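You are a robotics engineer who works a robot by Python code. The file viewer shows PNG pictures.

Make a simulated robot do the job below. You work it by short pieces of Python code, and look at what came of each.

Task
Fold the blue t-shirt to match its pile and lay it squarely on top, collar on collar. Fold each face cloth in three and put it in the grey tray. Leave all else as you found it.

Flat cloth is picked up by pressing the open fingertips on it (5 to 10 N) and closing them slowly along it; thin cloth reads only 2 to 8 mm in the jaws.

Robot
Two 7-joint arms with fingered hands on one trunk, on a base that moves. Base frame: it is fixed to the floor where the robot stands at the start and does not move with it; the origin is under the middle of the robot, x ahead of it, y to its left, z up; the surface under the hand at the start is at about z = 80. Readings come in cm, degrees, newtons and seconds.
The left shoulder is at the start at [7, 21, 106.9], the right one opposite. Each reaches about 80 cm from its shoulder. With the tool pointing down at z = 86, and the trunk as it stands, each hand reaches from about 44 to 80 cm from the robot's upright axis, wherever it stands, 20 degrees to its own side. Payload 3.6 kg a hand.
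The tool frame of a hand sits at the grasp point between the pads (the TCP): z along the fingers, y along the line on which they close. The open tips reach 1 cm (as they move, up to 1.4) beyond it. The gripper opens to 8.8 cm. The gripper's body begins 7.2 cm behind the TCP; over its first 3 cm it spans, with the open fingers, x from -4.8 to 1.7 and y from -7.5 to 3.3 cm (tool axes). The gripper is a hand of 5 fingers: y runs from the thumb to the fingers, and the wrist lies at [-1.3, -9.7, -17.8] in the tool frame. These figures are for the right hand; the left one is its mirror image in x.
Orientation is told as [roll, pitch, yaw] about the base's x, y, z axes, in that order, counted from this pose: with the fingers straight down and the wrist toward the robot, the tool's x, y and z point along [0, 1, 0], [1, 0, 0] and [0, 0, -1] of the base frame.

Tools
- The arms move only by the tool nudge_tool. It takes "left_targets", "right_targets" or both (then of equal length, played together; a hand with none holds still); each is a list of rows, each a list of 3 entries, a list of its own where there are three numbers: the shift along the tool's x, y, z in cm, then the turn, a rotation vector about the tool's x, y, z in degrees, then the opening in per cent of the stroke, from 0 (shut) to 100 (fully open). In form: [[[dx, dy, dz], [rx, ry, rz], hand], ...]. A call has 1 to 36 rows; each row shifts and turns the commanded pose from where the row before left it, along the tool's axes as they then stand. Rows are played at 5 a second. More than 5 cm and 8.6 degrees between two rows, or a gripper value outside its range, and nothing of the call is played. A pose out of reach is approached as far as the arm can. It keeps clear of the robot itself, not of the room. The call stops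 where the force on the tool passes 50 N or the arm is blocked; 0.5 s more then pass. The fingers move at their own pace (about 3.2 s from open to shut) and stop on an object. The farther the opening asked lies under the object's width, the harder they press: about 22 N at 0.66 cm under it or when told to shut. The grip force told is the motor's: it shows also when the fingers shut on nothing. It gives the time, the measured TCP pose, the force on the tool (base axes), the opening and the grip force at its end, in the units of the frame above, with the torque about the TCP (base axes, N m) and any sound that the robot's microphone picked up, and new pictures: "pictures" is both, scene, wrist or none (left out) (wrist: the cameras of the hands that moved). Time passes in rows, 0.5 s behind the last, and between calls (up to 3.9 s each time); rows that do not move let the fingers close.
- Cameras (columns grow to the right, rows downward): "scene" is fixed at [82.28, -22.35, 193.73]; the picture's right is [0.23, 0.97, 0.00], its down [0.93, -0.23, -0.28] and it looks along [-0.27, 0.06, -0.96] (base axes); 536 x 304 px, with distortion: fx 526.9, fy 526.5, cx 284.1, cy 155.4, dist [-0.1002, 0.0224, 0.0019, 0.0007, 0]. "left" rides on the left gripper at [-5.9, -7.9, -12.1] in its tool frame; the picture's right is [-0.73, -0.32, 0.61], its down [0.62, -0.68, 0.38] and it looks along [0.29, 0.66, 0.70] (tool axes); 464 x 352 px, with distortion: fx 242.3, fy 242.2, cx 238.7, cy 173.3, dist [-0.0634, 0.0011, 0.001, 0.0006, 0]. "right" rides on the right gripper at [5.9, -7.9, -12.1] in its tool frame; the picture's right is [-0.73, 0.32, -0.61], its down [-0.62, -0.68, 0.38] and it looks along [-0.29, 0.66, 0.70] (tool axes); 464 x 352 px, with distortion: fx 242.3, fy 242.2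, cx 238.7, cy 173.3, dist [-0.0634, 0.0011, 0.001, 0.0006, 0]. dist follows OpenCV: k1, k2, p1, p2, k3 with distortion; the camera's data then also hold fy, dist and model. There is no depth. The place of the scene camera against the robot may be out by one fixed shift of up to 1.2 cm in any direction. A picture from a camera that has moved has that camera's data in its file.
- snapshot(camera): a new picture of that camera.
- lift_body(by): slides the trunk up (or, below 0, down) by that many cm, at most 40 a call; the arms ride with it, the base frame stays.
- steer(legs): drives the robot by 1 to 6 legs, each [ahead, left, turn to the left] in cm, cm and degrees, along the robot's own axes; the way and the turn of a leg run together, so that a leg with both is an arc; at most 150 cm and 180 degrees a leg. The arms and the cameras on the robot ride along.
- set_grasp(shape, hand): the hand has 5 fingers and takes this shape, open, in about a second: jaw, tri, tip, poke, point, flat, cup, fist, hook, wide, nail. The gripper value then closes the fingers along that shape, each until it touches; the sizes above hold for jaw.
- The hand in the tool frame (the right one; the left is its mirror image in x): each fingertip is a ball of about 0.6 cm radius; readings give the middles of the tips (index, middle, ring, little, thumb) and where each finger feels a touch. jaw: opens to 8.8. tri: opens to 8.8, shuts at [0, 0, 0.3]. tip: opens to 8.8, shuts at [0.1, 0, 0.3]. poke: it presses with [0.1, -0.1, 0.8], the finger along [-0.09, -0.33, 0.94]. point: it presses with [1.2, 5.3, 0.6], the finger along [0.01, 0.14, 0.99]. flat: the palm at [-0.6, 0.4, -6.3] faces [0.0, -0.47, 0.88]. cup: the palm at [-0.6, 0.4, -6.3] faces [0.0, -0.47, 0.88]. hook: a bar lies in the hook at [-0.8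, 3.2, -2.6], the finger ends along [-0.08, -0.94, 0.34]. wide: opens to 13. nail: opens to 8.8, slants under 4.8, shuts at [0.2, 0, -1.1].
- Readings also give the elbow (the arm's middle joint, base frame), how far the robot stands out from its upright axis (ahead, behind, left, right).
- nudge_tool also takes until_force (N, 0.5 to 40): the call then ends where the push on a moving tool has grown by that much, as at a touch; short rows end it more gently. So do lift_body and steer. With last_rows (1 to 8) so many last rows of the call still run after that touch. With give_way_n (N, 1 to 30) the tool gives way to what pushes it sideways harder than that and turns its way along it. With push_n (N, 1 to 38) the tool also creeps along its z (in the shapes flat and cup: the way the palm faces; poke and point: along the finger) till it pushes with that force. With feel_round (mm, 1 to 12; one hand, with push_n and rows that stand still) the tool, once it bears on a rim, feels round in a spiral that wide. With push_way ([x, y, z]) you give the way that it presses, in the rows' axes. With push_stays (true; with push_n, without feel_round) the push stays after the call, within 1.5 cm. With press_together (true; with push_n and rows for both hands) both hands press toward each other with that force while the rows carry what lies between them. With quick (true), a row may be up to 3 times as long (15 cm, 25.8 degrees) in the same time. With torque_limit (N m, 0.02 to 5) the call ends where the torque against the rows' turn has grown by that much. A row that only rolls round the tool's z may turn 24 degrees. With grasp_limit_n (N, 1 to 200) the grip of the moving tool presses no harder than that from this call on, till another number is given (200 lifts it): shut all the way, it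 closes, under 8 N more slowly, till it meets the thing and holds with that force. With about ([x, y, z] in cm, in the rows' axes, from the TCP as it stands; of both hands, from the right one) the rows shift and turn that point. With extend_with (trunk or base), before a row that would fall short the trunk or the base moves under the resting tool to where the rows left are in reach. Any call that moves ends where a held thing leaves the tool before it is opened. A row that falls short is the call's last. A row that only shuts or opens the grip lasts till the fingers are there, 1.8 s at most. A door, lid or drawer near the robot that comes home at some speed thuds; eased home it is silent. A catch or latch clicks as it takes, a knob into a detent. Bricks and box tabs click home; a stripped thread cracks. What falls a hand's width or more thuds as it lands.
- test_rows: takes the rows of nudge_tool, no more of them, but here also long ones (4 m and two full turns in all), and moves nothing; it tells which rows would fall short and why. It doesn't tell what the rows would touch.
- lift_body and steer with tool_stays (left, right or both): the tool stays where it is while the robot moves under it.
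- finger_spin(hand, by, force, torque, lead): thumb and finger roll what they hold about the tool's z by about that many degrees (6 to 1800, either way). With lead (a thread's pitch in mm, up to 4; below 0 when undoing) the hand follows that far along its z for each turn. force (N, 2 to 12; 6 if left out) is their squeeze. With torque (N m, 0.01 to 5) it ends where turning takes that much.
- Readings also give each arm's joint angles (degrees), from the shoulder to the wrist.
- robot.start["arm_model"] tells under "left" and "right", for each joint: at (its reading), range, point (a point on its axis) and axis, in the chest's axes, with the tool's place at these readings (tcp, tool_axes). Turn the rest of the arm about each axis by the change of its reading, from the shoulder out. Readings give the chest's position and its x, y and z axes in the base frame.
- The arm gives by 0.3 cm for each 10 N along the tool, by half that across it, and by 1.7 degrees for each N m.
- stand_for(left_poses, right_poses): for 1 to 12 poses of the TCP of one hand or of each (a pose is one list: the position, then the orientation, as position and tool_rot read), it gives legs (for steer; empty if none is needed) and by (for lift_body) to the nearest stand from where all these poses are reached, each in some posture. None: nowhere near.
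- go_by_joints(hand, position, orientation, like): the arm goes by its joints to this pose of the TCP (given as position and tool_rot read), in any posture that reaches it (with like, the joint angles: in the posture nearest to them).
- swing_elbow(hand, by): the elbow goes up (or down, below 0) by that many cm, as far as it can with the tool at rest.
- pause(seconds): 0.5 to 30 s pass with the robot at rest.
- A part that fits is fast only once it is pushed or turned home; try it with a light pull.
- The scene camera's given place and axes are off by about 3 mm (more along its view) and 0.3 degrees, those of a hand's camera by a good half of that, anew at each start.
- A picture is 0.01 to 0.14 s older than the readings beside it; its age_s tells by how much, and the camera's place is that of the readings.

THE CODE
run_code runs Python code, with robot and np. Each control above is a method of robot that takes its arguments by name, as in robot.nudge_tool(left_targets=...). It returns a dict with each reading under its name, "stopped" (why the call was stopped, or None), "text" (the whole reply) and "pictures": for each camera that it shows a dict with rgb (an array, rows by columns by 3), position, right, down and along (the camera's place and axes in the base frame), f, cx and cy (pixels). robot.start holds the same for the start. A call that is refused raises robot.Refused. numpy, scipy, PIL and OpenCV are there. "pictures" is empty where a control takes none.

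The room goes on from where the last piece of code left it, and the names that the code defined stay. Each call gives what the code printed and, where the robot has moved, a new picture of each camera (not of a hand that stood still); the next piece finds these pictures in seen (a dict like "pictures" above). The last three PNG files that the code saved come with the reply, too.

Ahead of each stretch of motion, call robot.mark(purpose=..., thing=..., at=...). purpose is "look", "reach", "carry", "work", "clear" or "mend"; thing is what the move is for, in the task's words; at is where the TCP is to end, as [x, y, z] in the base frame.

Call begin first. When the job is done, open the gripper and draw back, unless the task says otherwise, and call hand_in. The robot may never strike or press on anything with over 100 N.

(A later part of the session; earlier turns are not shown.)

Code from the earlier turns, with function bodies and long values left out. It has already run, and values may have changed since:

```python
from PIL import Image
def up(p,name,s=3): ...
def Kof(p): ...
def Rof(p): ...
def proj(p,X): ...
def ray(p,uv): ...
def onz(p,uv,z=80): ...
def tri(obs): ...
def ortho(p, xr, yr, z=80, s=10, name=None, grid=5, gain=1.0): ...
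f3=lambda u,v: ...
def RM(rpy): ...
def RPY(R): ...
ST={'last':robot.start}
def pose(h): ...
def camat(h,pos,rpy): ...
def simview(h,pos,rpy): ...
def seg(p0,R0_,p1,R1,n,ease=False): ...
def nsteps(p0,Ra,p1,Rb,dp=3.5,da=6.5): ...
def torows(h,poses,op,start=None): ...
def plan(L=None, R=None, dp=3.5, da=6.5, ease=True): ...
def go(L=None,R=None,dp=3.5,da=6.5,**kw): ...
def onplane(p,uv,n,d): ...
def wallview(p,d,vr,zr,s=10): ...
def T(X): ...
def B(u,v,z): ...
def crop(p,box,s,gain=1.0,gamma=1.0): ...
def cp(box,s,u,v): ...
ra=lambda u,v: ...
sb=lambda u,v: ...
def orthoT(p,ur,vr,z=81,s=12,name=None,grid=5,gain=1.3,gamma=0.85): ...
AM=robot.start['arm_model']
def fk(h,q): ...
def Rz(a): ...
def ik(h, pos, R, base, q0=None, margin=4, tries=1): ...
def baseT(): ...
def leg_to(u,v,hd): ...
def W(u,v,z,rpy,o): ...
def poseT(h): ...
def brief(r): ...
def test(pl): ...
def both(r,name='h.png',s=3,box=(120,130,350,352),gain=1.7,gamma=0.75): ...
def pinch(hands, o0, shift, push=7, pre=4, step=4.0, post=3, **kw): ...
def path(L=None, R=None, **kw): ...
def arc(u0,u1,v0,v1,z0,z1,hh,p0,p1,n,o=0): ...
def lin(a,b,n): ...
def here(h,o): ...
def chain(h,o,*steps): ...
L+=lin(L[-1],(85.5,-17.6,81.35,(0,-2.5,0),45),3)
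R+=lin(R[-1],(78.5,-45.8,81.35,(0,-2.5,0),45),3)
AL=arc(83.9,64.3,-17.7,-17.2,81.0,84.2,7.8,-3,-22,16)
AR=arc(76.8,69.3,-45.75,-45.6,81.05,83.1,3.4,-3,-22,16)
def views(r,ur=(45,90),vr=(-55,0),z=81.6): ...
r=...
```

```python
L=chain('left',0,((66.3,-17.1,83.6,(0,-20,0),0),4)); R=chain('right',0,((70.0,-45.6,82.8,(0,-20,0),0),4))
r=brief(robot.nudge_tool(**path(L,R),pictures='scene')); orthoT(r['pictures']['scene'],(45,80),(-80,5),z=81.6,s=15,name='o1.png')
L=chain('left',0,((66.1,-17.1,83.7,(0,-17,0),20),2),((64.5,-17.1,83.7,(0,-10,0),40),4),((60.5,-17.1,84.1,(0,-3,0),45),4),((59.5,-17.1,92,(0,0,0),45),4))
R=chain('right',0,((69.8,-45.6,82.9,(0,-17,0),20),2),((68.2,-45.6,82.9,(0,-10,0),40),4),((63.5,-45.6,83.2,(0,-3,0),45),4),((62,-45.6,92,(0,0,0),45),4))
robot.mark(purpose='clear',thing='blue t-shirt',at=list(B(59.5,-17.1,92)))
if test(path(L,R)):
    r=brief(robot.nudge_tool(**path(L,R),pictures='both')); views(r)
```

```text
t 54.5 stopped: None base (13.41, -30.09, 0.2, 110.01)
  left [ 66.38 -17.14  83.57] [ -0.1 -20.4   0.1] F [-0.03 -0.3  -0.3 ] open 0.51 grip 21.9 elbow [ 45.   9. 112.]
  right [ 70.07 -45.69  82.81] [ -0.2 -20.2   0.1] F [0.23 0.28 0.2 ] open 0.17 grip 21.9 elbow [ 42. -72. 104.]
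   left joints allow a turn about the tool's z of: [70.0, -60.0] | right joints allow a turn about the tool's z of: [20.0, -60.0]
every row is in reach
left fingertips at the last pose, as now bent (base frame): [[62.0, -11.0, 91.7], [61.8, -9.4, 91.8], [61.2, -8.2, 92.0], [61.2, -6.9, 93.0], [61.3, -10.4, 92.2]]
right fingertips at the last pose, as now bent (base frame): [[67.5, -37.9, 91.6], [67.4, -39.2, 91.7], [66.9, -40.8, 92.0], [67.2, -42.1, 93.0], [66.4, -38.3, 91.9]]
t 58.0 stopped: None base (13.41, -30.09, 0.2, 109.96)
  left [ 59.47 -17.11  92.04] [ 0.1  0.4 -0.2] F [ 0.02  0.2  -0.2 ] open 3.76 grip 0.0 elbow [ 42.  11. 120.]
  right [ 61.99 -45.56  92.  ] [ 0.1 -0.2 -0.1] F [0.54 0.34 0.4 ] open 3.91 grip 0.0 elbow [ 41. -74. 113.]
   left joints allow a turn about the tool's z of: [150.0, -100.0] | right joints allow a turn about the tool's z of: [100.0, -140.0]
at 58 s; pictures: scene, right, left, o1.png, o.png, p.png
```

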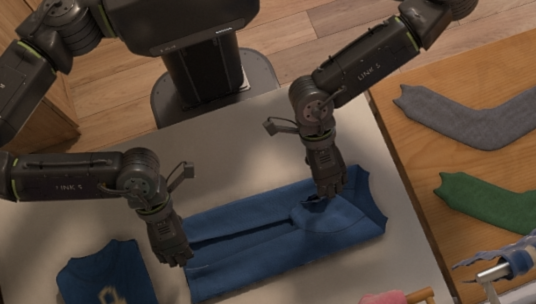

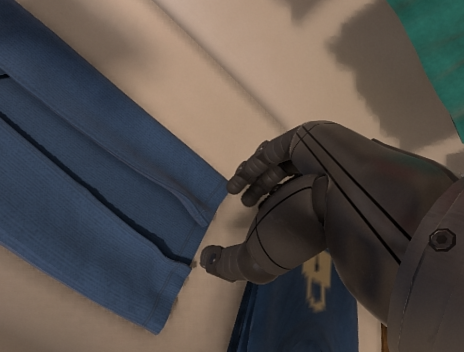

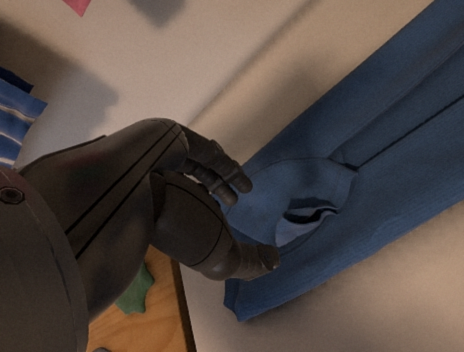

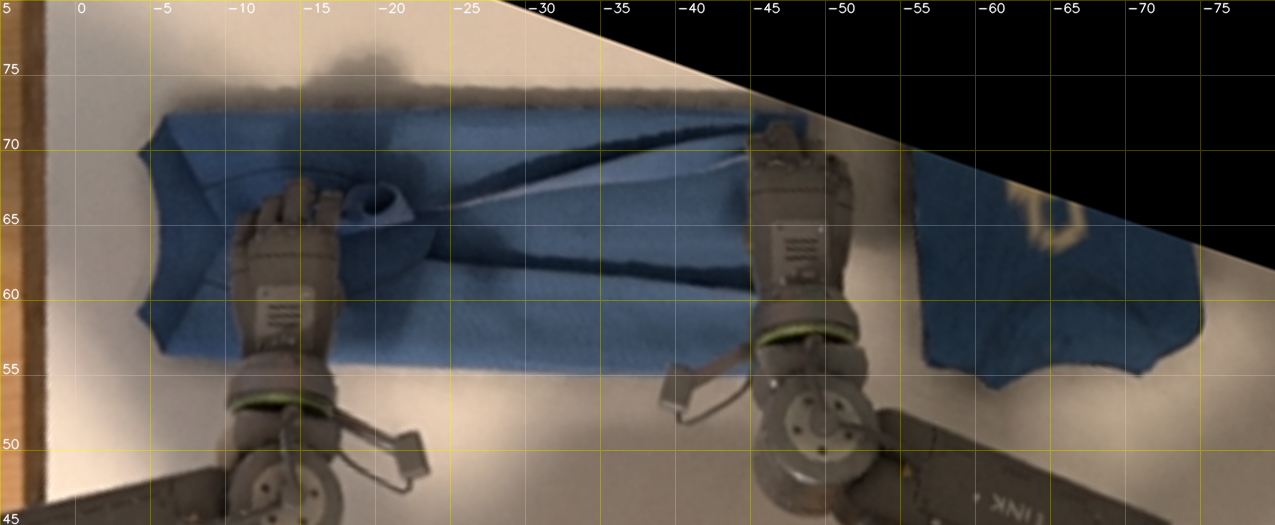

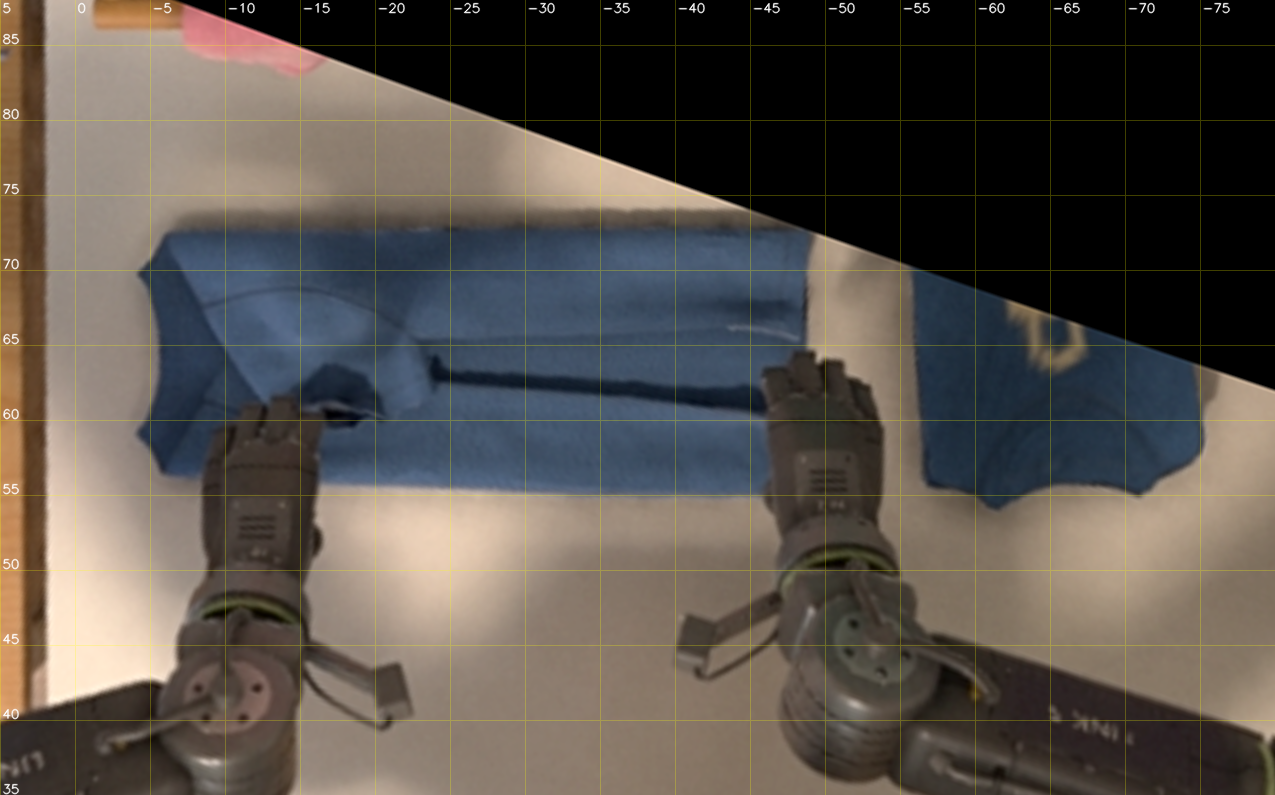

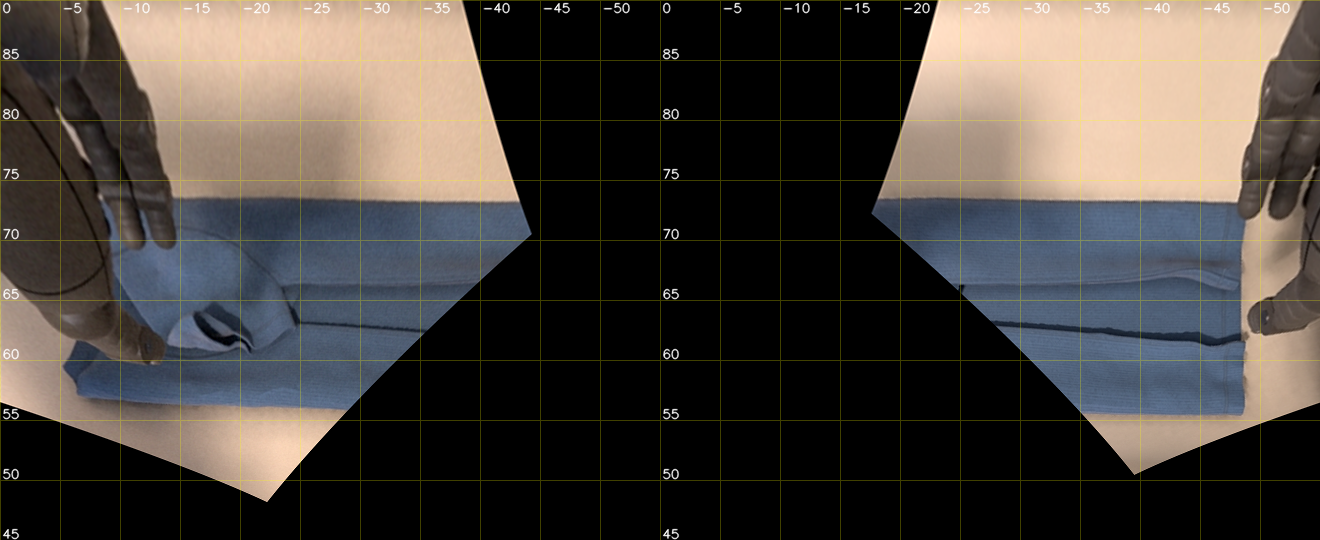

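```python
def limmargin(h,q):
    rg=np.array(AM[h]['range']); return float(np.min(np.minimum(q-rg[:,0],rg[:,1]-q)))
def seqik(h,seq,base,q0,verbose=False):
    out=[];q=np.array(q0,float)
    for p,rpy in seq:
        e,q,el=ik(h,p,RM(rpy),base,q0=q,margin=6); out.append(e)
        if verbose: print('   ',h,p,rpy,e,q,el)
    return out
Lseq=[((58.7,-6.5,81),(0,0,-90)),((58.5,-26,98),(0,8,-90)),((58,-45,84.5),(0,15,-90)),((58,-51,86),(0,0,-90)),((58,-38,92),(0,0,-10)),((58.5,-27,81.5),(0,0,68)),((58.5,-42,108),(0,0,68))]
Rseq=[((70.6,-6.5,81),(0,0,90)),((70.5,-26,98),(0,-12,90)),((70,-45,84.5),(0,-25,90)),((70,-51,86),(0,0,90)),((70,-27,81.5),(0,0,112)),((70,-42,108),(0,0,112))]
for base in [(16,-30,10,115),(16,-34,20,115),(18,-34,15,118),(16,-36,25,120),(18,-32,20,122),(20,-34,15,122)]:
    print(base,seqik('left',Lseq,base,[100,40,-110,100,60,-50,30]),seqik('right',Rseq,base,[100,30,-110,60,70,-50,0]))
```

```text
(16, -30, 10, 115) [np.float64(0.0), np.float64(0.0), np.float64(0.0), np.float64(0.0), np.float64(0.0), np.float64(1.03), np.float64(7.33)] [np.float64(0.0), np.float64(0.0), np.float64(0.0), np.float64(0.0), np.float64(0.0), np.float64(0.21)]
(16, -34, 20, 115) [np.float64(0.0), np.float64(0.0), np.float64(0.87), np.float64(1.61), np.float64(0.0), np.float64(1.8), np.float64(7.67)] [np.float64(0.0), np.float64(0.0), np.float64(0.0), np.float64(0.0), np.float64(0.0), np.float64(0.0)]
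(18, -34, 15, 118) [np.float64(0.0), np.float64(0.0), np.float64(0.0), np.float64(0.0), np.float64(0.0), np.float64(0.69), np.float64(6.22)] [np.float64(0.0), np.float64(0.0), np.float64(0.0), np.float64(0.0), np.float64(0.0), np.float64(0.0)]
(16, -36, 25, 120) [np.float64(0.0), np.float64(0.0), np.float64(2.02), np.float64(2.79), np.float64(0.0), np.float64(2.32), np.float64(8.16)] [np.float64(0.0), np.float64(0.0), np.float64(0.0), np.float64(0.0), np.float64(0.0), np.float64(0.0)]
(18, -32, 20, 122) [np.float64(0.0), np.float64(0.0), np.float64(1.8), np.float64(2.61), np.float64(0.0), np.float64(2.88), np.float64(8.8)] [np.float64(0.0), np.float64(0.0), np.float64(0.0), np.float64(0.0), np.float64(0.0), np.float64(0.0)]
(20, -34, 15, 122) [np.float64(0.0), np.float64(0.0), np.float64(0.0), np.float64(0.0), np.float64(0.0), np.float64(0.92), np.float64(6.2)] [np.float64(0.0), np.float64(0.0), np.float64(0.0), np.float64(0.0), np.float64(0.0), np.float64(0.0)]
at 58 s; pictures: none, as the robot has not moved
```

```python
def seqik(h,seq,base,q0,verbose=False,margin=6):
    out=[];q=np.array(q0,float)
    for p,rpy in seq:
        e,q,el=ik(h,p,RM(rpy),base,q0=q,margin=margin); out.append(float(e))
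        if verbose: print('   ',h,p,rpy,e,q,el)
    return out
Lp=[((58.5,-27,81.5),(0,0,68)),((58.5,-35,95),(0,-5,68)),((58.5,-42,108),(0,-10,55))]
Rp=[((69.8,-27,81.5),(0,0,112)),((70,-35,95),(0,-5,112)),((68,-44,108),(0,-10,100))]
for base in [(18,-40,10,120),(18,-45,10,120),(20,-45,15,120),(20,-50,15,120),(20,-48,20,125),(22,-50,10,125),(22,-50,20,120)]:
    print(base,seqik('left',Lp,base,[120,20,-130,90,100,-60,30]),seqik('right',Rp,base,[100,30,-110,60,70,-50,0]))
Ll=[((54,-59,110),(0,-10,-16)),((74,-57.5,86),(0,0,-16))]; Rl=[((55,-70,110),(0,-10,27)),((75,-69,86),(0,0,27))]
for base in [(18,-50,0,120),(15,-55,0,120),(13,-58,0,118),(20,-50,-10,120)]:
    print(base,seqik('left',Ll,base,[120,20,-130,90,100,-60,30]),seqik('right',Rl,base,[100,30,-110,60,70,-50,0]))
seqik('left',Lseq[:4],(16,-30,10,115),ST['last']['left_joint angles'],True);seqik('right',Rseq[:4],(16,-30,10,115),ST['last']['right_joint angles'],True)
```

```text
(18, -40, 10, 120) [0.33, 1.09, 3.0] [0.0, 0.0, 0.0]
(18, -45, 10, 120) [0.08, 0.0, 0.69] [0.0, 0.0, 0.0]
(20, -45, 15, 120) [0.13, 0.03, 1.48] [0.0, 0.0, 0.0]
(20, -50, 15, 120) [0.19, 0.0, 0.0] [0.0, 0.0, 0.0]
(20, -48, 20, 125) [0.0, 0.32, 1.8] [0.0, 0.0, 0.0]
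(22, -50, 10, 125) [1.43, 1.76, 0.0] [0.05, 0.0, 0.0]
(22, -50, 20, 120) [0.0, 0.0, 0.0] [0.0, 0.0, 0.0]
(18, -50, 0, 120) [0.0, 0.0] [3.97, 0.0]
(15, -55, 0, 120) [0.0, 0.0] [2.55, 0.0]
(13, -58, 0, 118) [0.0, 0.0] [0.75, 0.0]
(20, -50, -10, 120) [0.0, 0.0] [3.0, 0.0]
    left (58.7, -6.5, 81) (0, 0, -90) 0.0 [ 69.  50. -90.  93. 111. -57. -70.] [ 35.  17. 107.]
    left (58.5, -26, 98) (0, 8, -90) 0.0 [ 93.  24. -90. 102. 105. -64. -25.] [ 46.   7. 116.]
    left (58, -45, 84.5) (0, 15, -90) 0.0 [  82.  -15. -102.   68.   93.  -57.  -18.] [ 49. -14. 110.]
    left (58, -51, 86) (0, 0, -90) 0.0 [ 77. -17. -97.  65.  94. -47. -23.] [ 48. -15. 108.]
    right (70.6, -6.5, 81) (0, 0, 90) 0.01 [ 67.  -8. -76.  36.  90. -54. -47.] [ 53. -38. 104.]
    right (70.5, -26, 98) (0, -12, 90) 0.0 [ 69.  37. -62.  89. 101. -63. -37.] [ 54. -61. 107.]
    right (70, -45, 84.5) (0, -25, 90) 0.0 [ 38.  54. -44.  78. 125. -66. -84.] [ 44. -70. 101.]
    right (70, -51, 86) (0, 0, 90) 0.0 [ 48.  60. -51.  86. 104. -73. -67.] [ 44. -72. 105.]
at 58 s; pictures: none, as the robot has not moved
```

```python
robot.mark(purpose='reach',thing='blue t-shirt, both shoulders',at=list(B(70.6,-6.5,82)))
brief(robot.lift_body(by=5))
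brief(robot.steer(legs=[leg_to(16,-30,10)]))
L=chain('left',45,((58.0,-6.4,90,(0,-2,-80),55),12),((58.7,-6.4,85.5,(0,-2.5,-90),55),3))
R=chain('right',45,((70.5,-11,90,(0,-2,80),55),12),((70.6,-6.4,85.5,(0,-2.5,90),55),3))
if test(path(L,R)):
    r=brief(robot.nudge_tool(**path(L,R),pictures='both'))
    views(r,ur=(48,82),vr=(-30,10),z=81.6)
```

```text
t 59.3 stopped: None base (13.41, -30.09, 0.2, 114.84)
  left [ 59.49 -17.1   96.98] [ 0.2  0.4 -0.2] F [0.02 0.2  0.1 ] open 3.76 grip 0.1 elbow [ 42.  11. 125.]
  right [ 61.96 -45.56  96.97] [ 0.2  0.  -0.1] F [-0.41 -0.06  0.2 ] open 3.91 grip 0.0 elbow [ 41. -74. 118.]
t 60.8 stopped: None base (15.9, -29.99, 9.8, 114.83)
  left [59.22 -9.24 96.98] [0.2 0.4 9.6] F [-0.03  0.61 -0.4 ] open 3.76 grip 0.1 elbow [ 37.  15. 125.]
  right [ 66.54 -36.87  96.97] [0.2 0.  9.7] F [-0.04  0.51  0.3 ] open 3.91 grip 0.1 elbow [ 51. -68. 118.]
every row is in reach
left fingertips at the last pose, as now bent (base frame): [[58.8, -2.7, 85.2], [60.1, -2.4, 85.2], [61.5, -2.3, 85.6], [62.8, -2.2, 86.6], [58.7, 2.6, 85.1]]
right fingertips at the last pose, as now bent (base frame): [[70.0, 3.8, 85.3], [71.4, 3.9, 85.3], [72.8, 4.2, 85.6], [74.1, 4.4, 86.6], [71.1, -1.2, 85.2]]
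t 64.3 stopped: None base (15.91, -29.99, 9.8, 114.78)
  left [58.6  -6.39 85.52] [  0.1  -2.8 -90. ] F [ 0.   0.  -0.3] open 4.83 grip 0.1 elbow [ 36.  18. 113.]
  right [70.51 -6.29 85.49] [ 0.1 -2.3 89.9] F [0.31 0.07 0.3 ] open 4.77 grip 0.0 elbow [ 55. -41. 108.]
   left joints allow a turn about the tool's z of: [100.0, -30.0] | right joints allow a turn about the tool's z of: [20.0, -20.0]
at 64 s; pictures: scene, right, left, o.png, p.png
```

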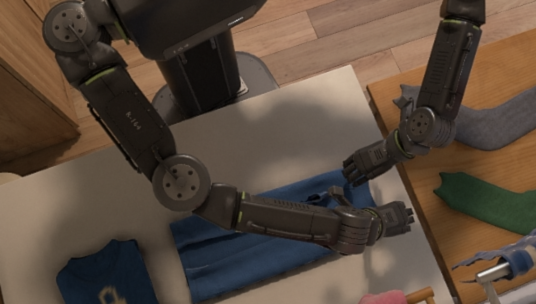

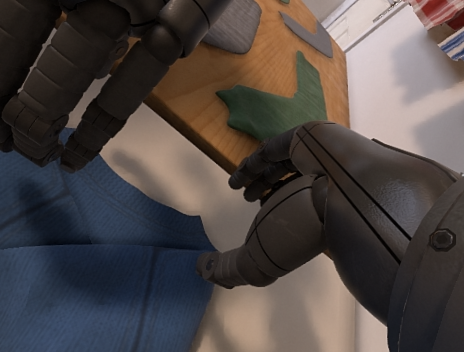

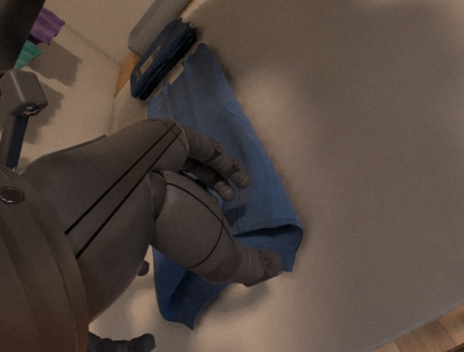

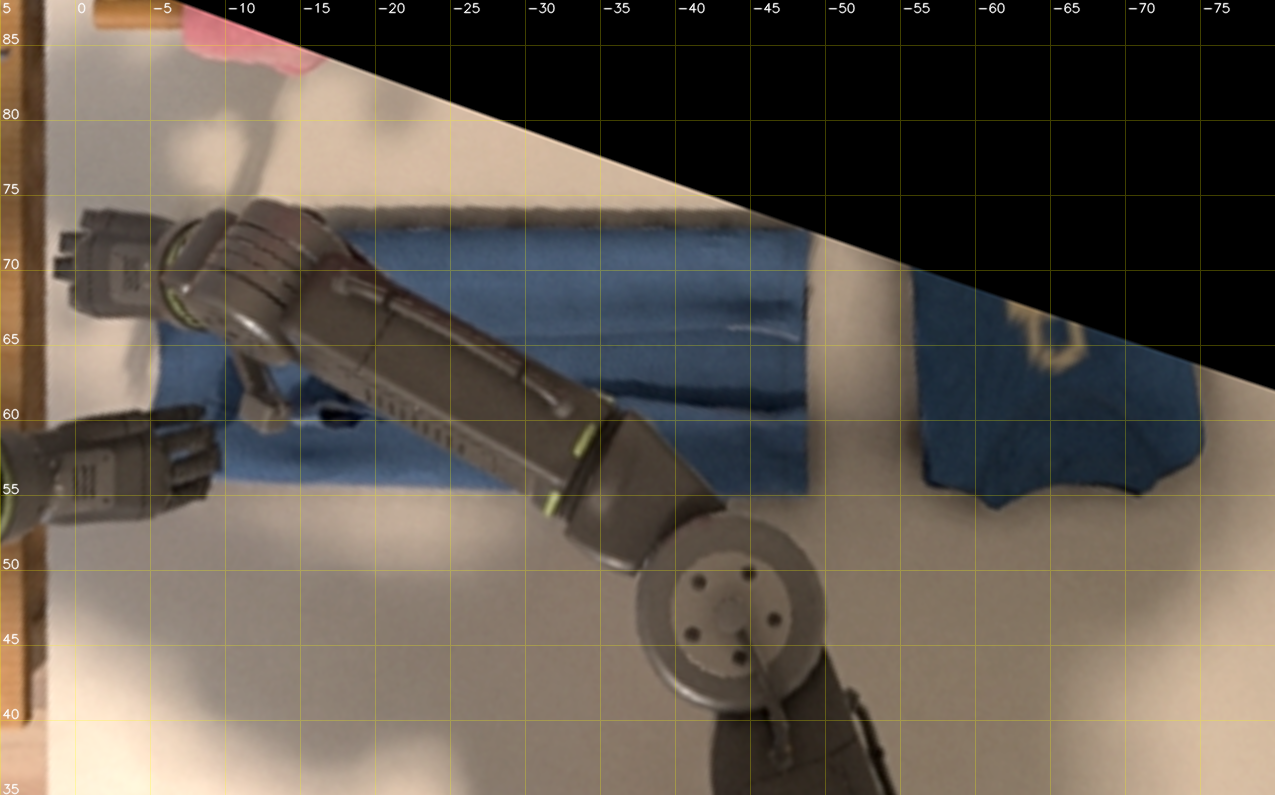

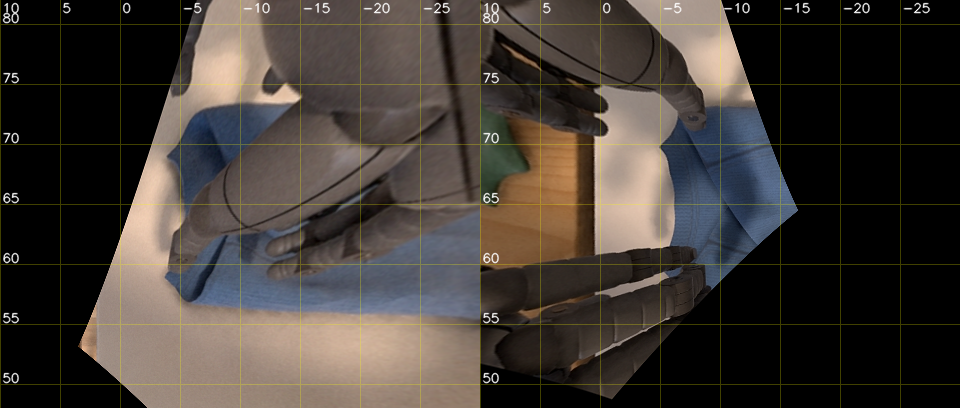

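```python
L=chain('left',55,((58.6,-6.4,82.8,(0,-2.5,-90),55),2),((58.6,-6.4,81.45,(0,-2.5,-90),55),3))
R=chain('right',55,((70.4,-6.8,82.8,(0,-2.5,90),55),2),((70.4,-6.8,81.45,(0,-2.5,90),55),3))
if test(path(L,R)):
    r=brief(robot.nudge_tool(**path(L,R),until_force=5))
    r=pinch(['left','right'],55,{'left':(0,-2.2,0),'right':(0,-3.0,0)})
    both(r); print(r['left_fingertips'],r['right_fingertips']); orthoT(r['pictures']['scene'],(45,80),(-80,5),z=81.6,s=15,name='o.png')
```

```text
every row is in reach
left fingertips at the last pose, as now bent (base frame): [[58.8, -3.0, 81.2], [60.2, -2.8, 81.2], [61.6, -2.7, 81.6], [62.9, -2.8, 82.6], [58.6, 3.0, 81.0]]
right fingertips at the last pose, as now bent (base frame): [[69.9, 3.8, 81.3], [71.4, 4.0, 81.3], [72.7, 4.2, 81.6], [74.0, 4.4, 82.6], [71.1, -2.2, 81.1]]
t 67.4 stopped: None base (15.91, -29.99, 9.8, 114.76)
  left [58.57 -6.44 81.44] [  0.1  -2.4 -90.1] F [0.05 0.5  0.6 ] open 4.83 grip 0.0 elbow [ 37.  17. 112.]
  right [70.45 -6.9  81.48] [-0.2 -2.7 90.3] F [-0.03  0.61  2.7 ] open 4.77 grip 0.1 elbow [ 55. -41. 106.]
   left joints allow a turn about the tool's z of: [100.0, -30.0] | right joints allow a turn about the tool's z of: [10.0, -10.0]
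t 72.0 stopped: stopped in row 21 (right hand): the held thing left the tool; the commanded pose is now the measured one base (15.9, -30.0, 9.7, 114.75)
  left [58.69 -8.72 81.32] [  0.1  -2.4 -90.1] F [-0.2   0.02  1.6 ] open 0.59 grip 21.5 elbow [ 38.  16. 112.]
  right [70.44 -9.81 81.07] [-0.2 -2.9 90.3] F [-0.1  -0.89  7.4 ] open 0.0 grip 0.1 elbow [ 56. -44. 106.]
   left joints allow a turn about the tool's z of: [120.0, -30.0] | right joints allow a turn about the tool's z of: [10.0, -20.0] | stopped in row 21 (right hand): the held thing left the tool; the commanded pose is now the measured one
[[-0.37, 1.11, 0.36], [1.01, 0.49, 0.08], [2.25, 0.37, 0.06], [3.61, 0.63, -1.04], [-0.19, -0.02, -0.09]] [[0.53, -0.03, 0.2], [-1.06, 0.45, 0.29], [-2.37, -0.08, 0.12], [-3.57, 0.17, -1.02], [-0.07, 0.88, -0.2]]
at 72 s; pictures: scene, right, left, h.png, o.png
```

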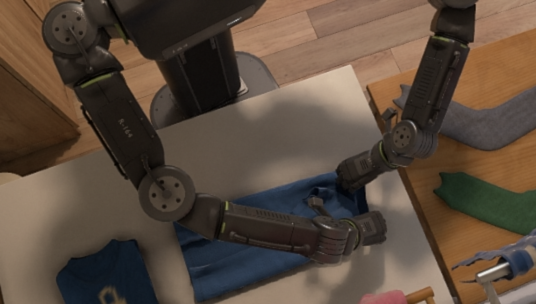

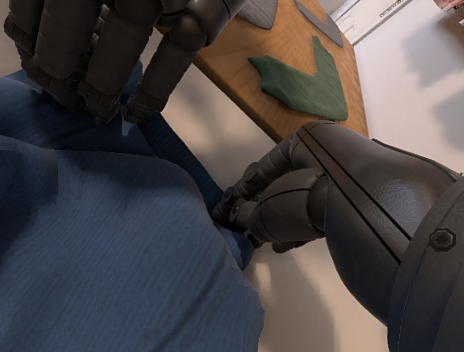

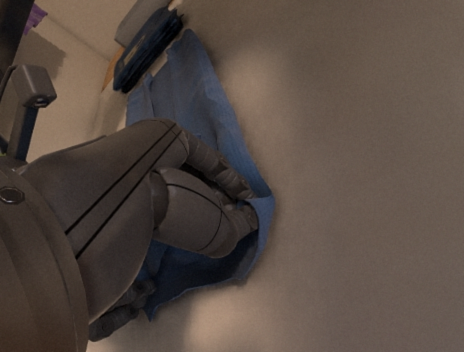

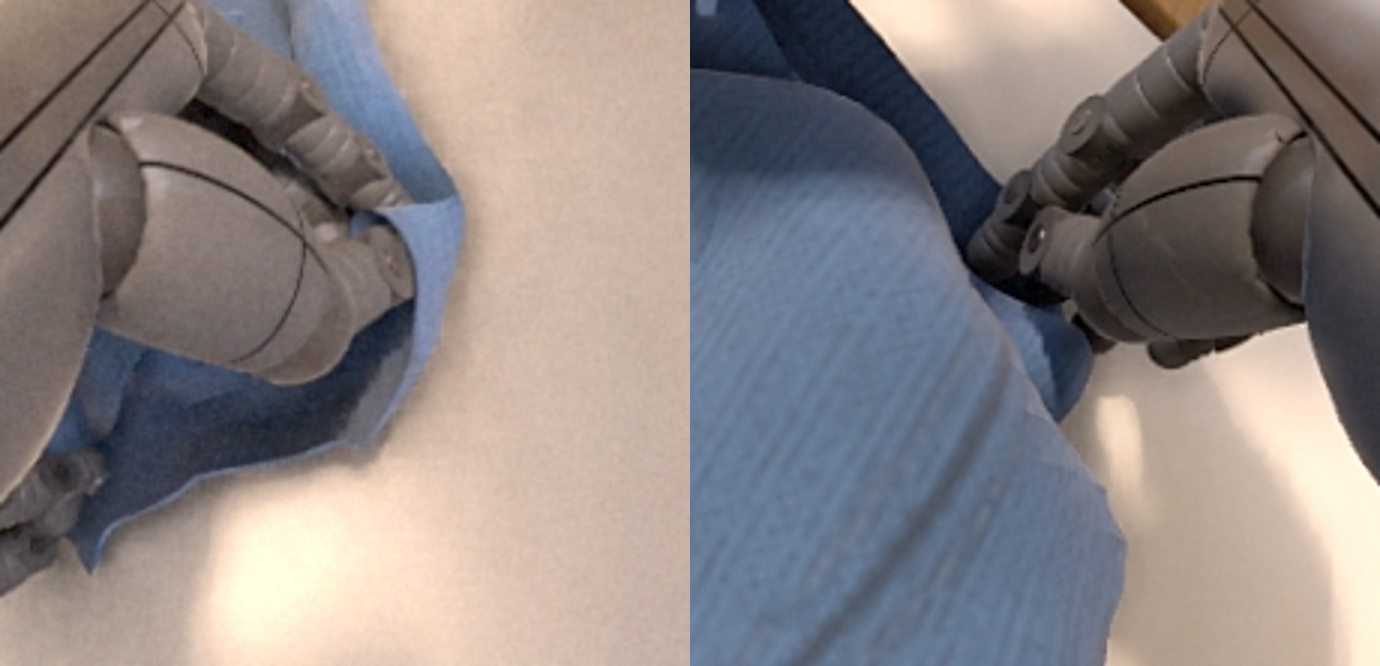

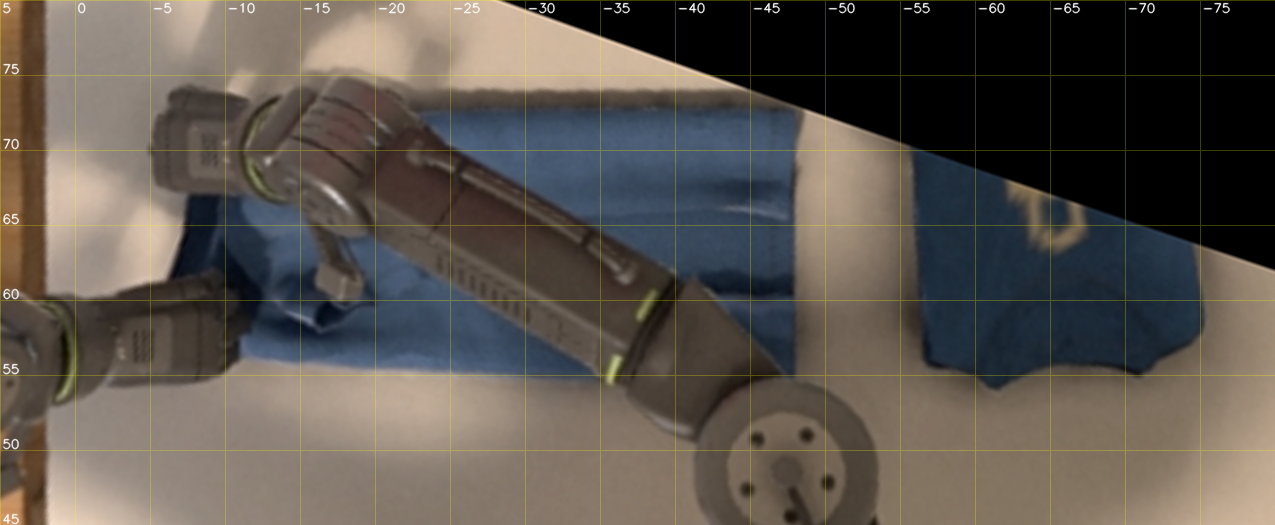

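```python
robot.mark(purpose='mend',thing='blue t-shirt, far shoulder',at=list(B(70.6,-8,85)))
R=chain('right',0,((70.6,-9.3,83.0,(0,-3,90),20),3),((70.8,-8.0,85.2,(0,-4,90),55),6))
r=brief(robot.nudge_tool(**path(None,R),pictures='both'))
PL=robot.snapshot(camera='left')['pictures']['left']; PR=r['pictures']['right']
Image.fromarray(crop(PR,(0,0,464,352),3,1.6,0.7)).save('r.png'); Image.fromarray(crop(PL,(100,0,400,352),3,1.9,0.7)).save('l.png')
Image.fromarray(np.hstack([orthoT(PR,(52,80),(-25,3),z=81.5,s=22,gain=1.6),orthoT(r['pictures']['scene'],(52,80),(-25,3),z=81.5,s=22,gain=1.6)])).save('o.png')
```

```text
t 74.5 stopped: None base (15.91, -29.99, 9.8, 114.76)
  left [58.73 -8.68 81.31] [  0.1  -2.4 -90.1] F [ 1.19 -0.13  1.3 ] open 0.42 grip 21.8 elbow [ 38.  16. 112.]
  right [70.75 -7.97 84.87] [ 0.1 -3.7 89.8] F [-0.09  0.11  0.  ] open 4.65 grip 0.1 elbow [ 56. -43. 108.]
   right joints allow a turn about the tool's z of: [20.0, -20.0]
at 75 s; pictures: scene, right, r.png, l.png, o.png
```

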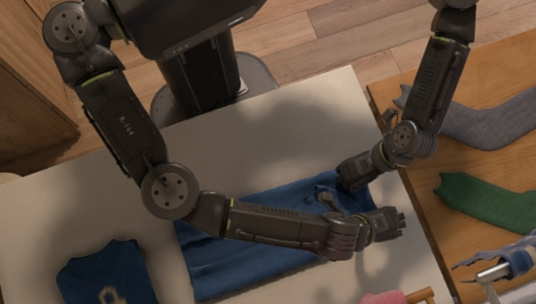

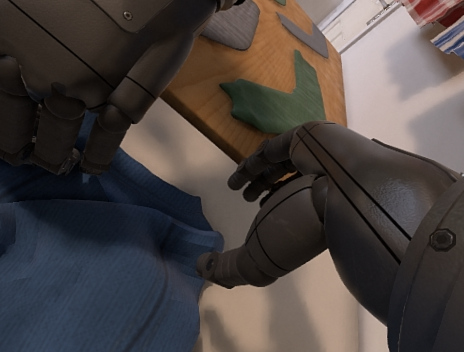

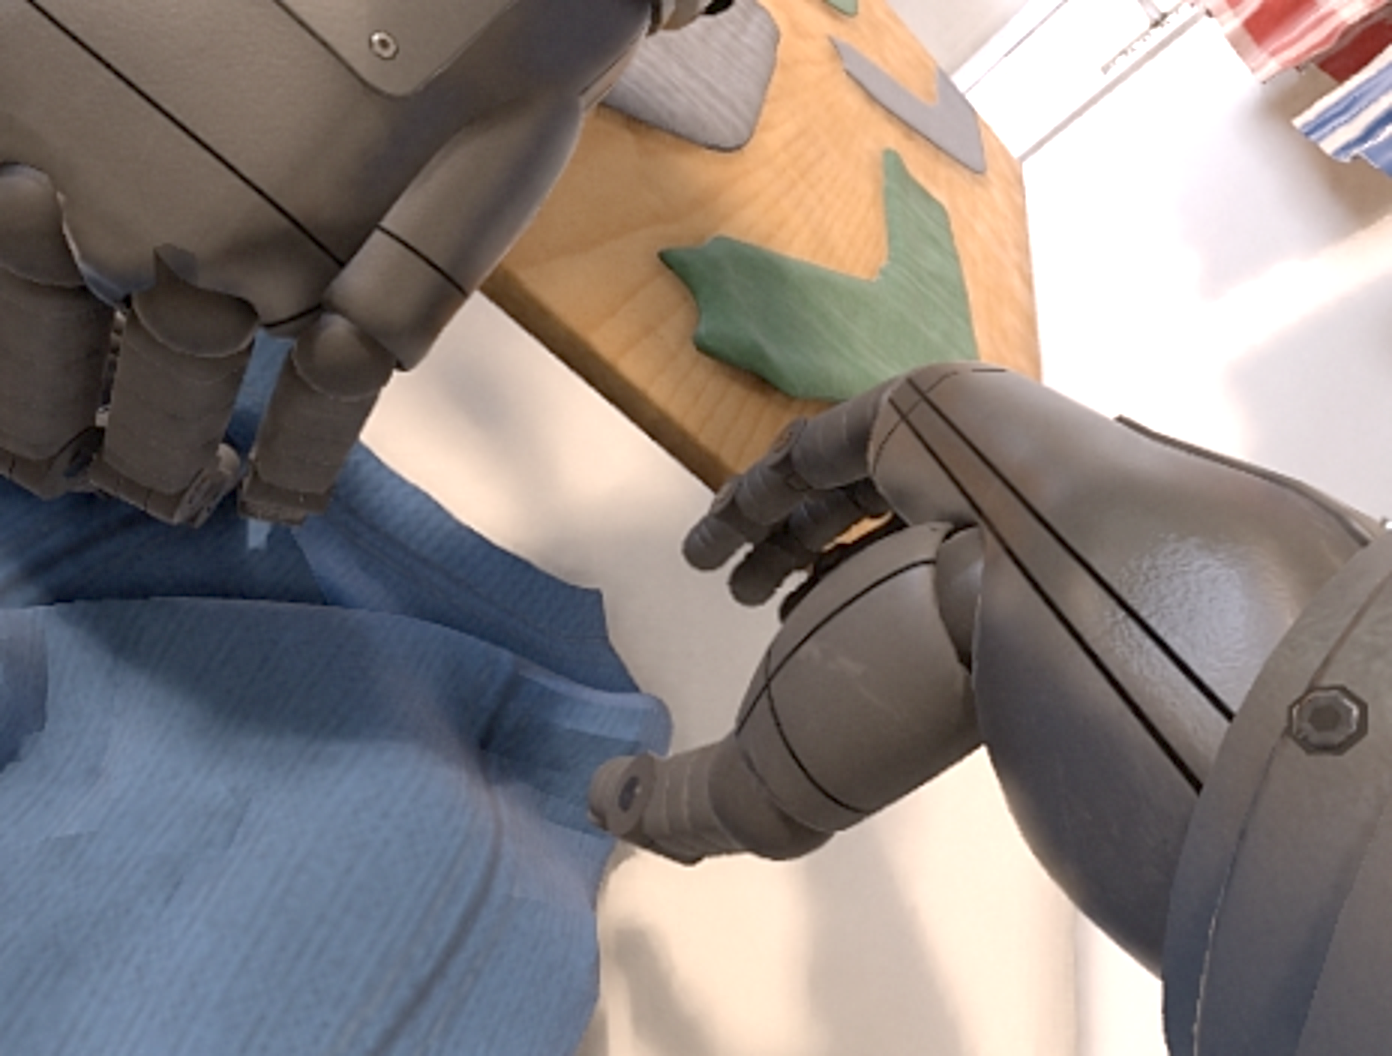

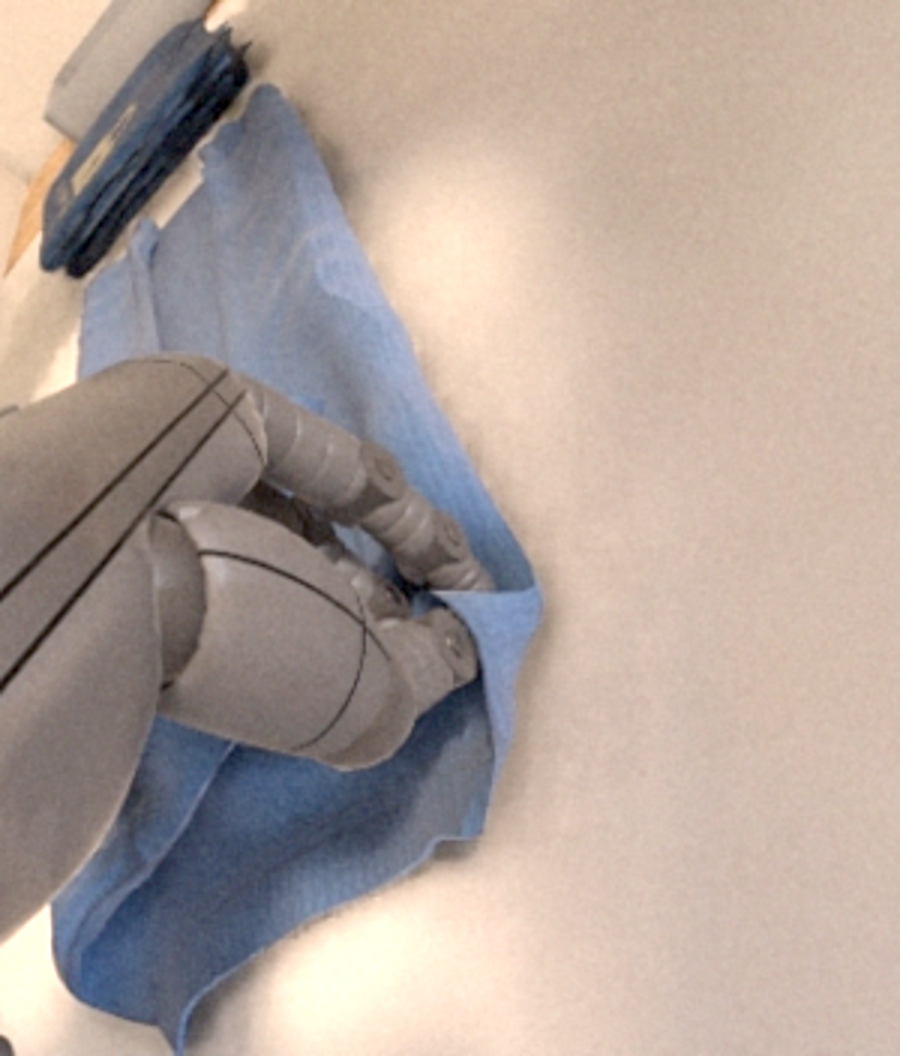

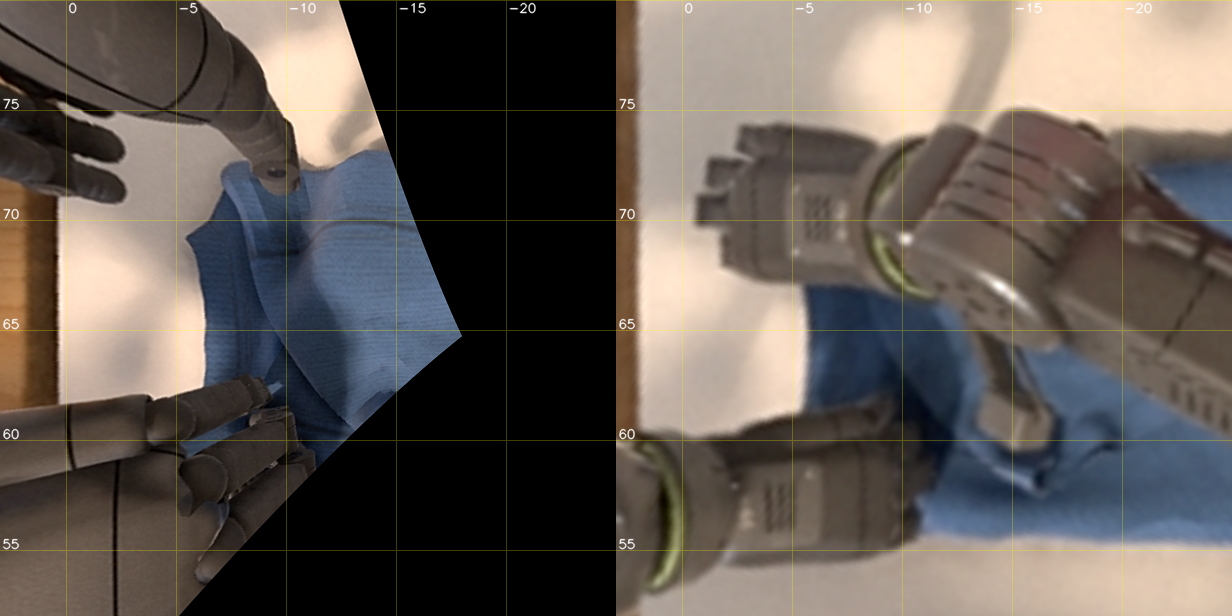

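```python
robot.mark(purpose='mend',thing='blue t-shirt, far shoulder',at=list(B(70,-10.5,81.3)))
R=chain('right',55,((70.0,-9.2,83.2,(0,-6,90),58),2),((70.0,-9.2,81.5,(0,-6,90),58),4))
r=brief(robot.nudge_tool(**path(None,R),until_force=5))
r=pinch(['right'],58,{'right':(0,-1.2,0)},push=8,pre=5)
print(r['right_fingertips'])
PL=robot.snapshot(camera='left')['pictures']['left']; PR=r['pictures']['right']
Image.fromarray(crop(PR,(0,0,464,352),3,1.6,0.7)).save('r.png'); Image.fromarray(crop(PL,(50,0,400,352),3,1.9,0.7)).save('l.png')
```

```text
t 76.9 stopped: None base (15.91, -29.99, 9.8, 114.77)
  left [58.71 -8.69 81.32] [  0.1  -2.4 -90.1] F [ 1.1  -0.02  0.9 ] open 0.42 grip 22.0 elbow [ 38.  16. 112.]
  right [70.   -9.2  81.67] [ 0.1 -6.3 90. ] F [-0.14  0.52  4.7 ] open 5.05 grip 0.0 elbow [ 56. -45. 105.]
   right joints allow a turn about the tool's z of: [10.0, -20.0]
t 85.6 stopped: None base (15.91, -29.99, 9.8, 114.76)
  left [58.7  -8.68 81.34] [  0.1  -2.4 -90.1] F [ 0.68 -0.18  1.8 ] open 0.0 grip 22.1 elbow [ 38.  16. 112.]
  right [ 70.03 -10.15  81.16] [ 0.  -6.7 89.9] F [0.8  1.82 9.2 ] open 0.93 grip 22.1 elbow [ 56. -46. 105.]
   right joints allow a turn about the tool's z of: [10.0, -30.0]
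[[0.72, 1.05, 0.24], [-0.88, 1.24, 0.36], [-2.26, 0.74, 0.12], [-3.58, 0.93, -1.15], [0.21, 0.04, -0.17]]
at 86 s; pictures: scene, right, left, r.png, l.png
```

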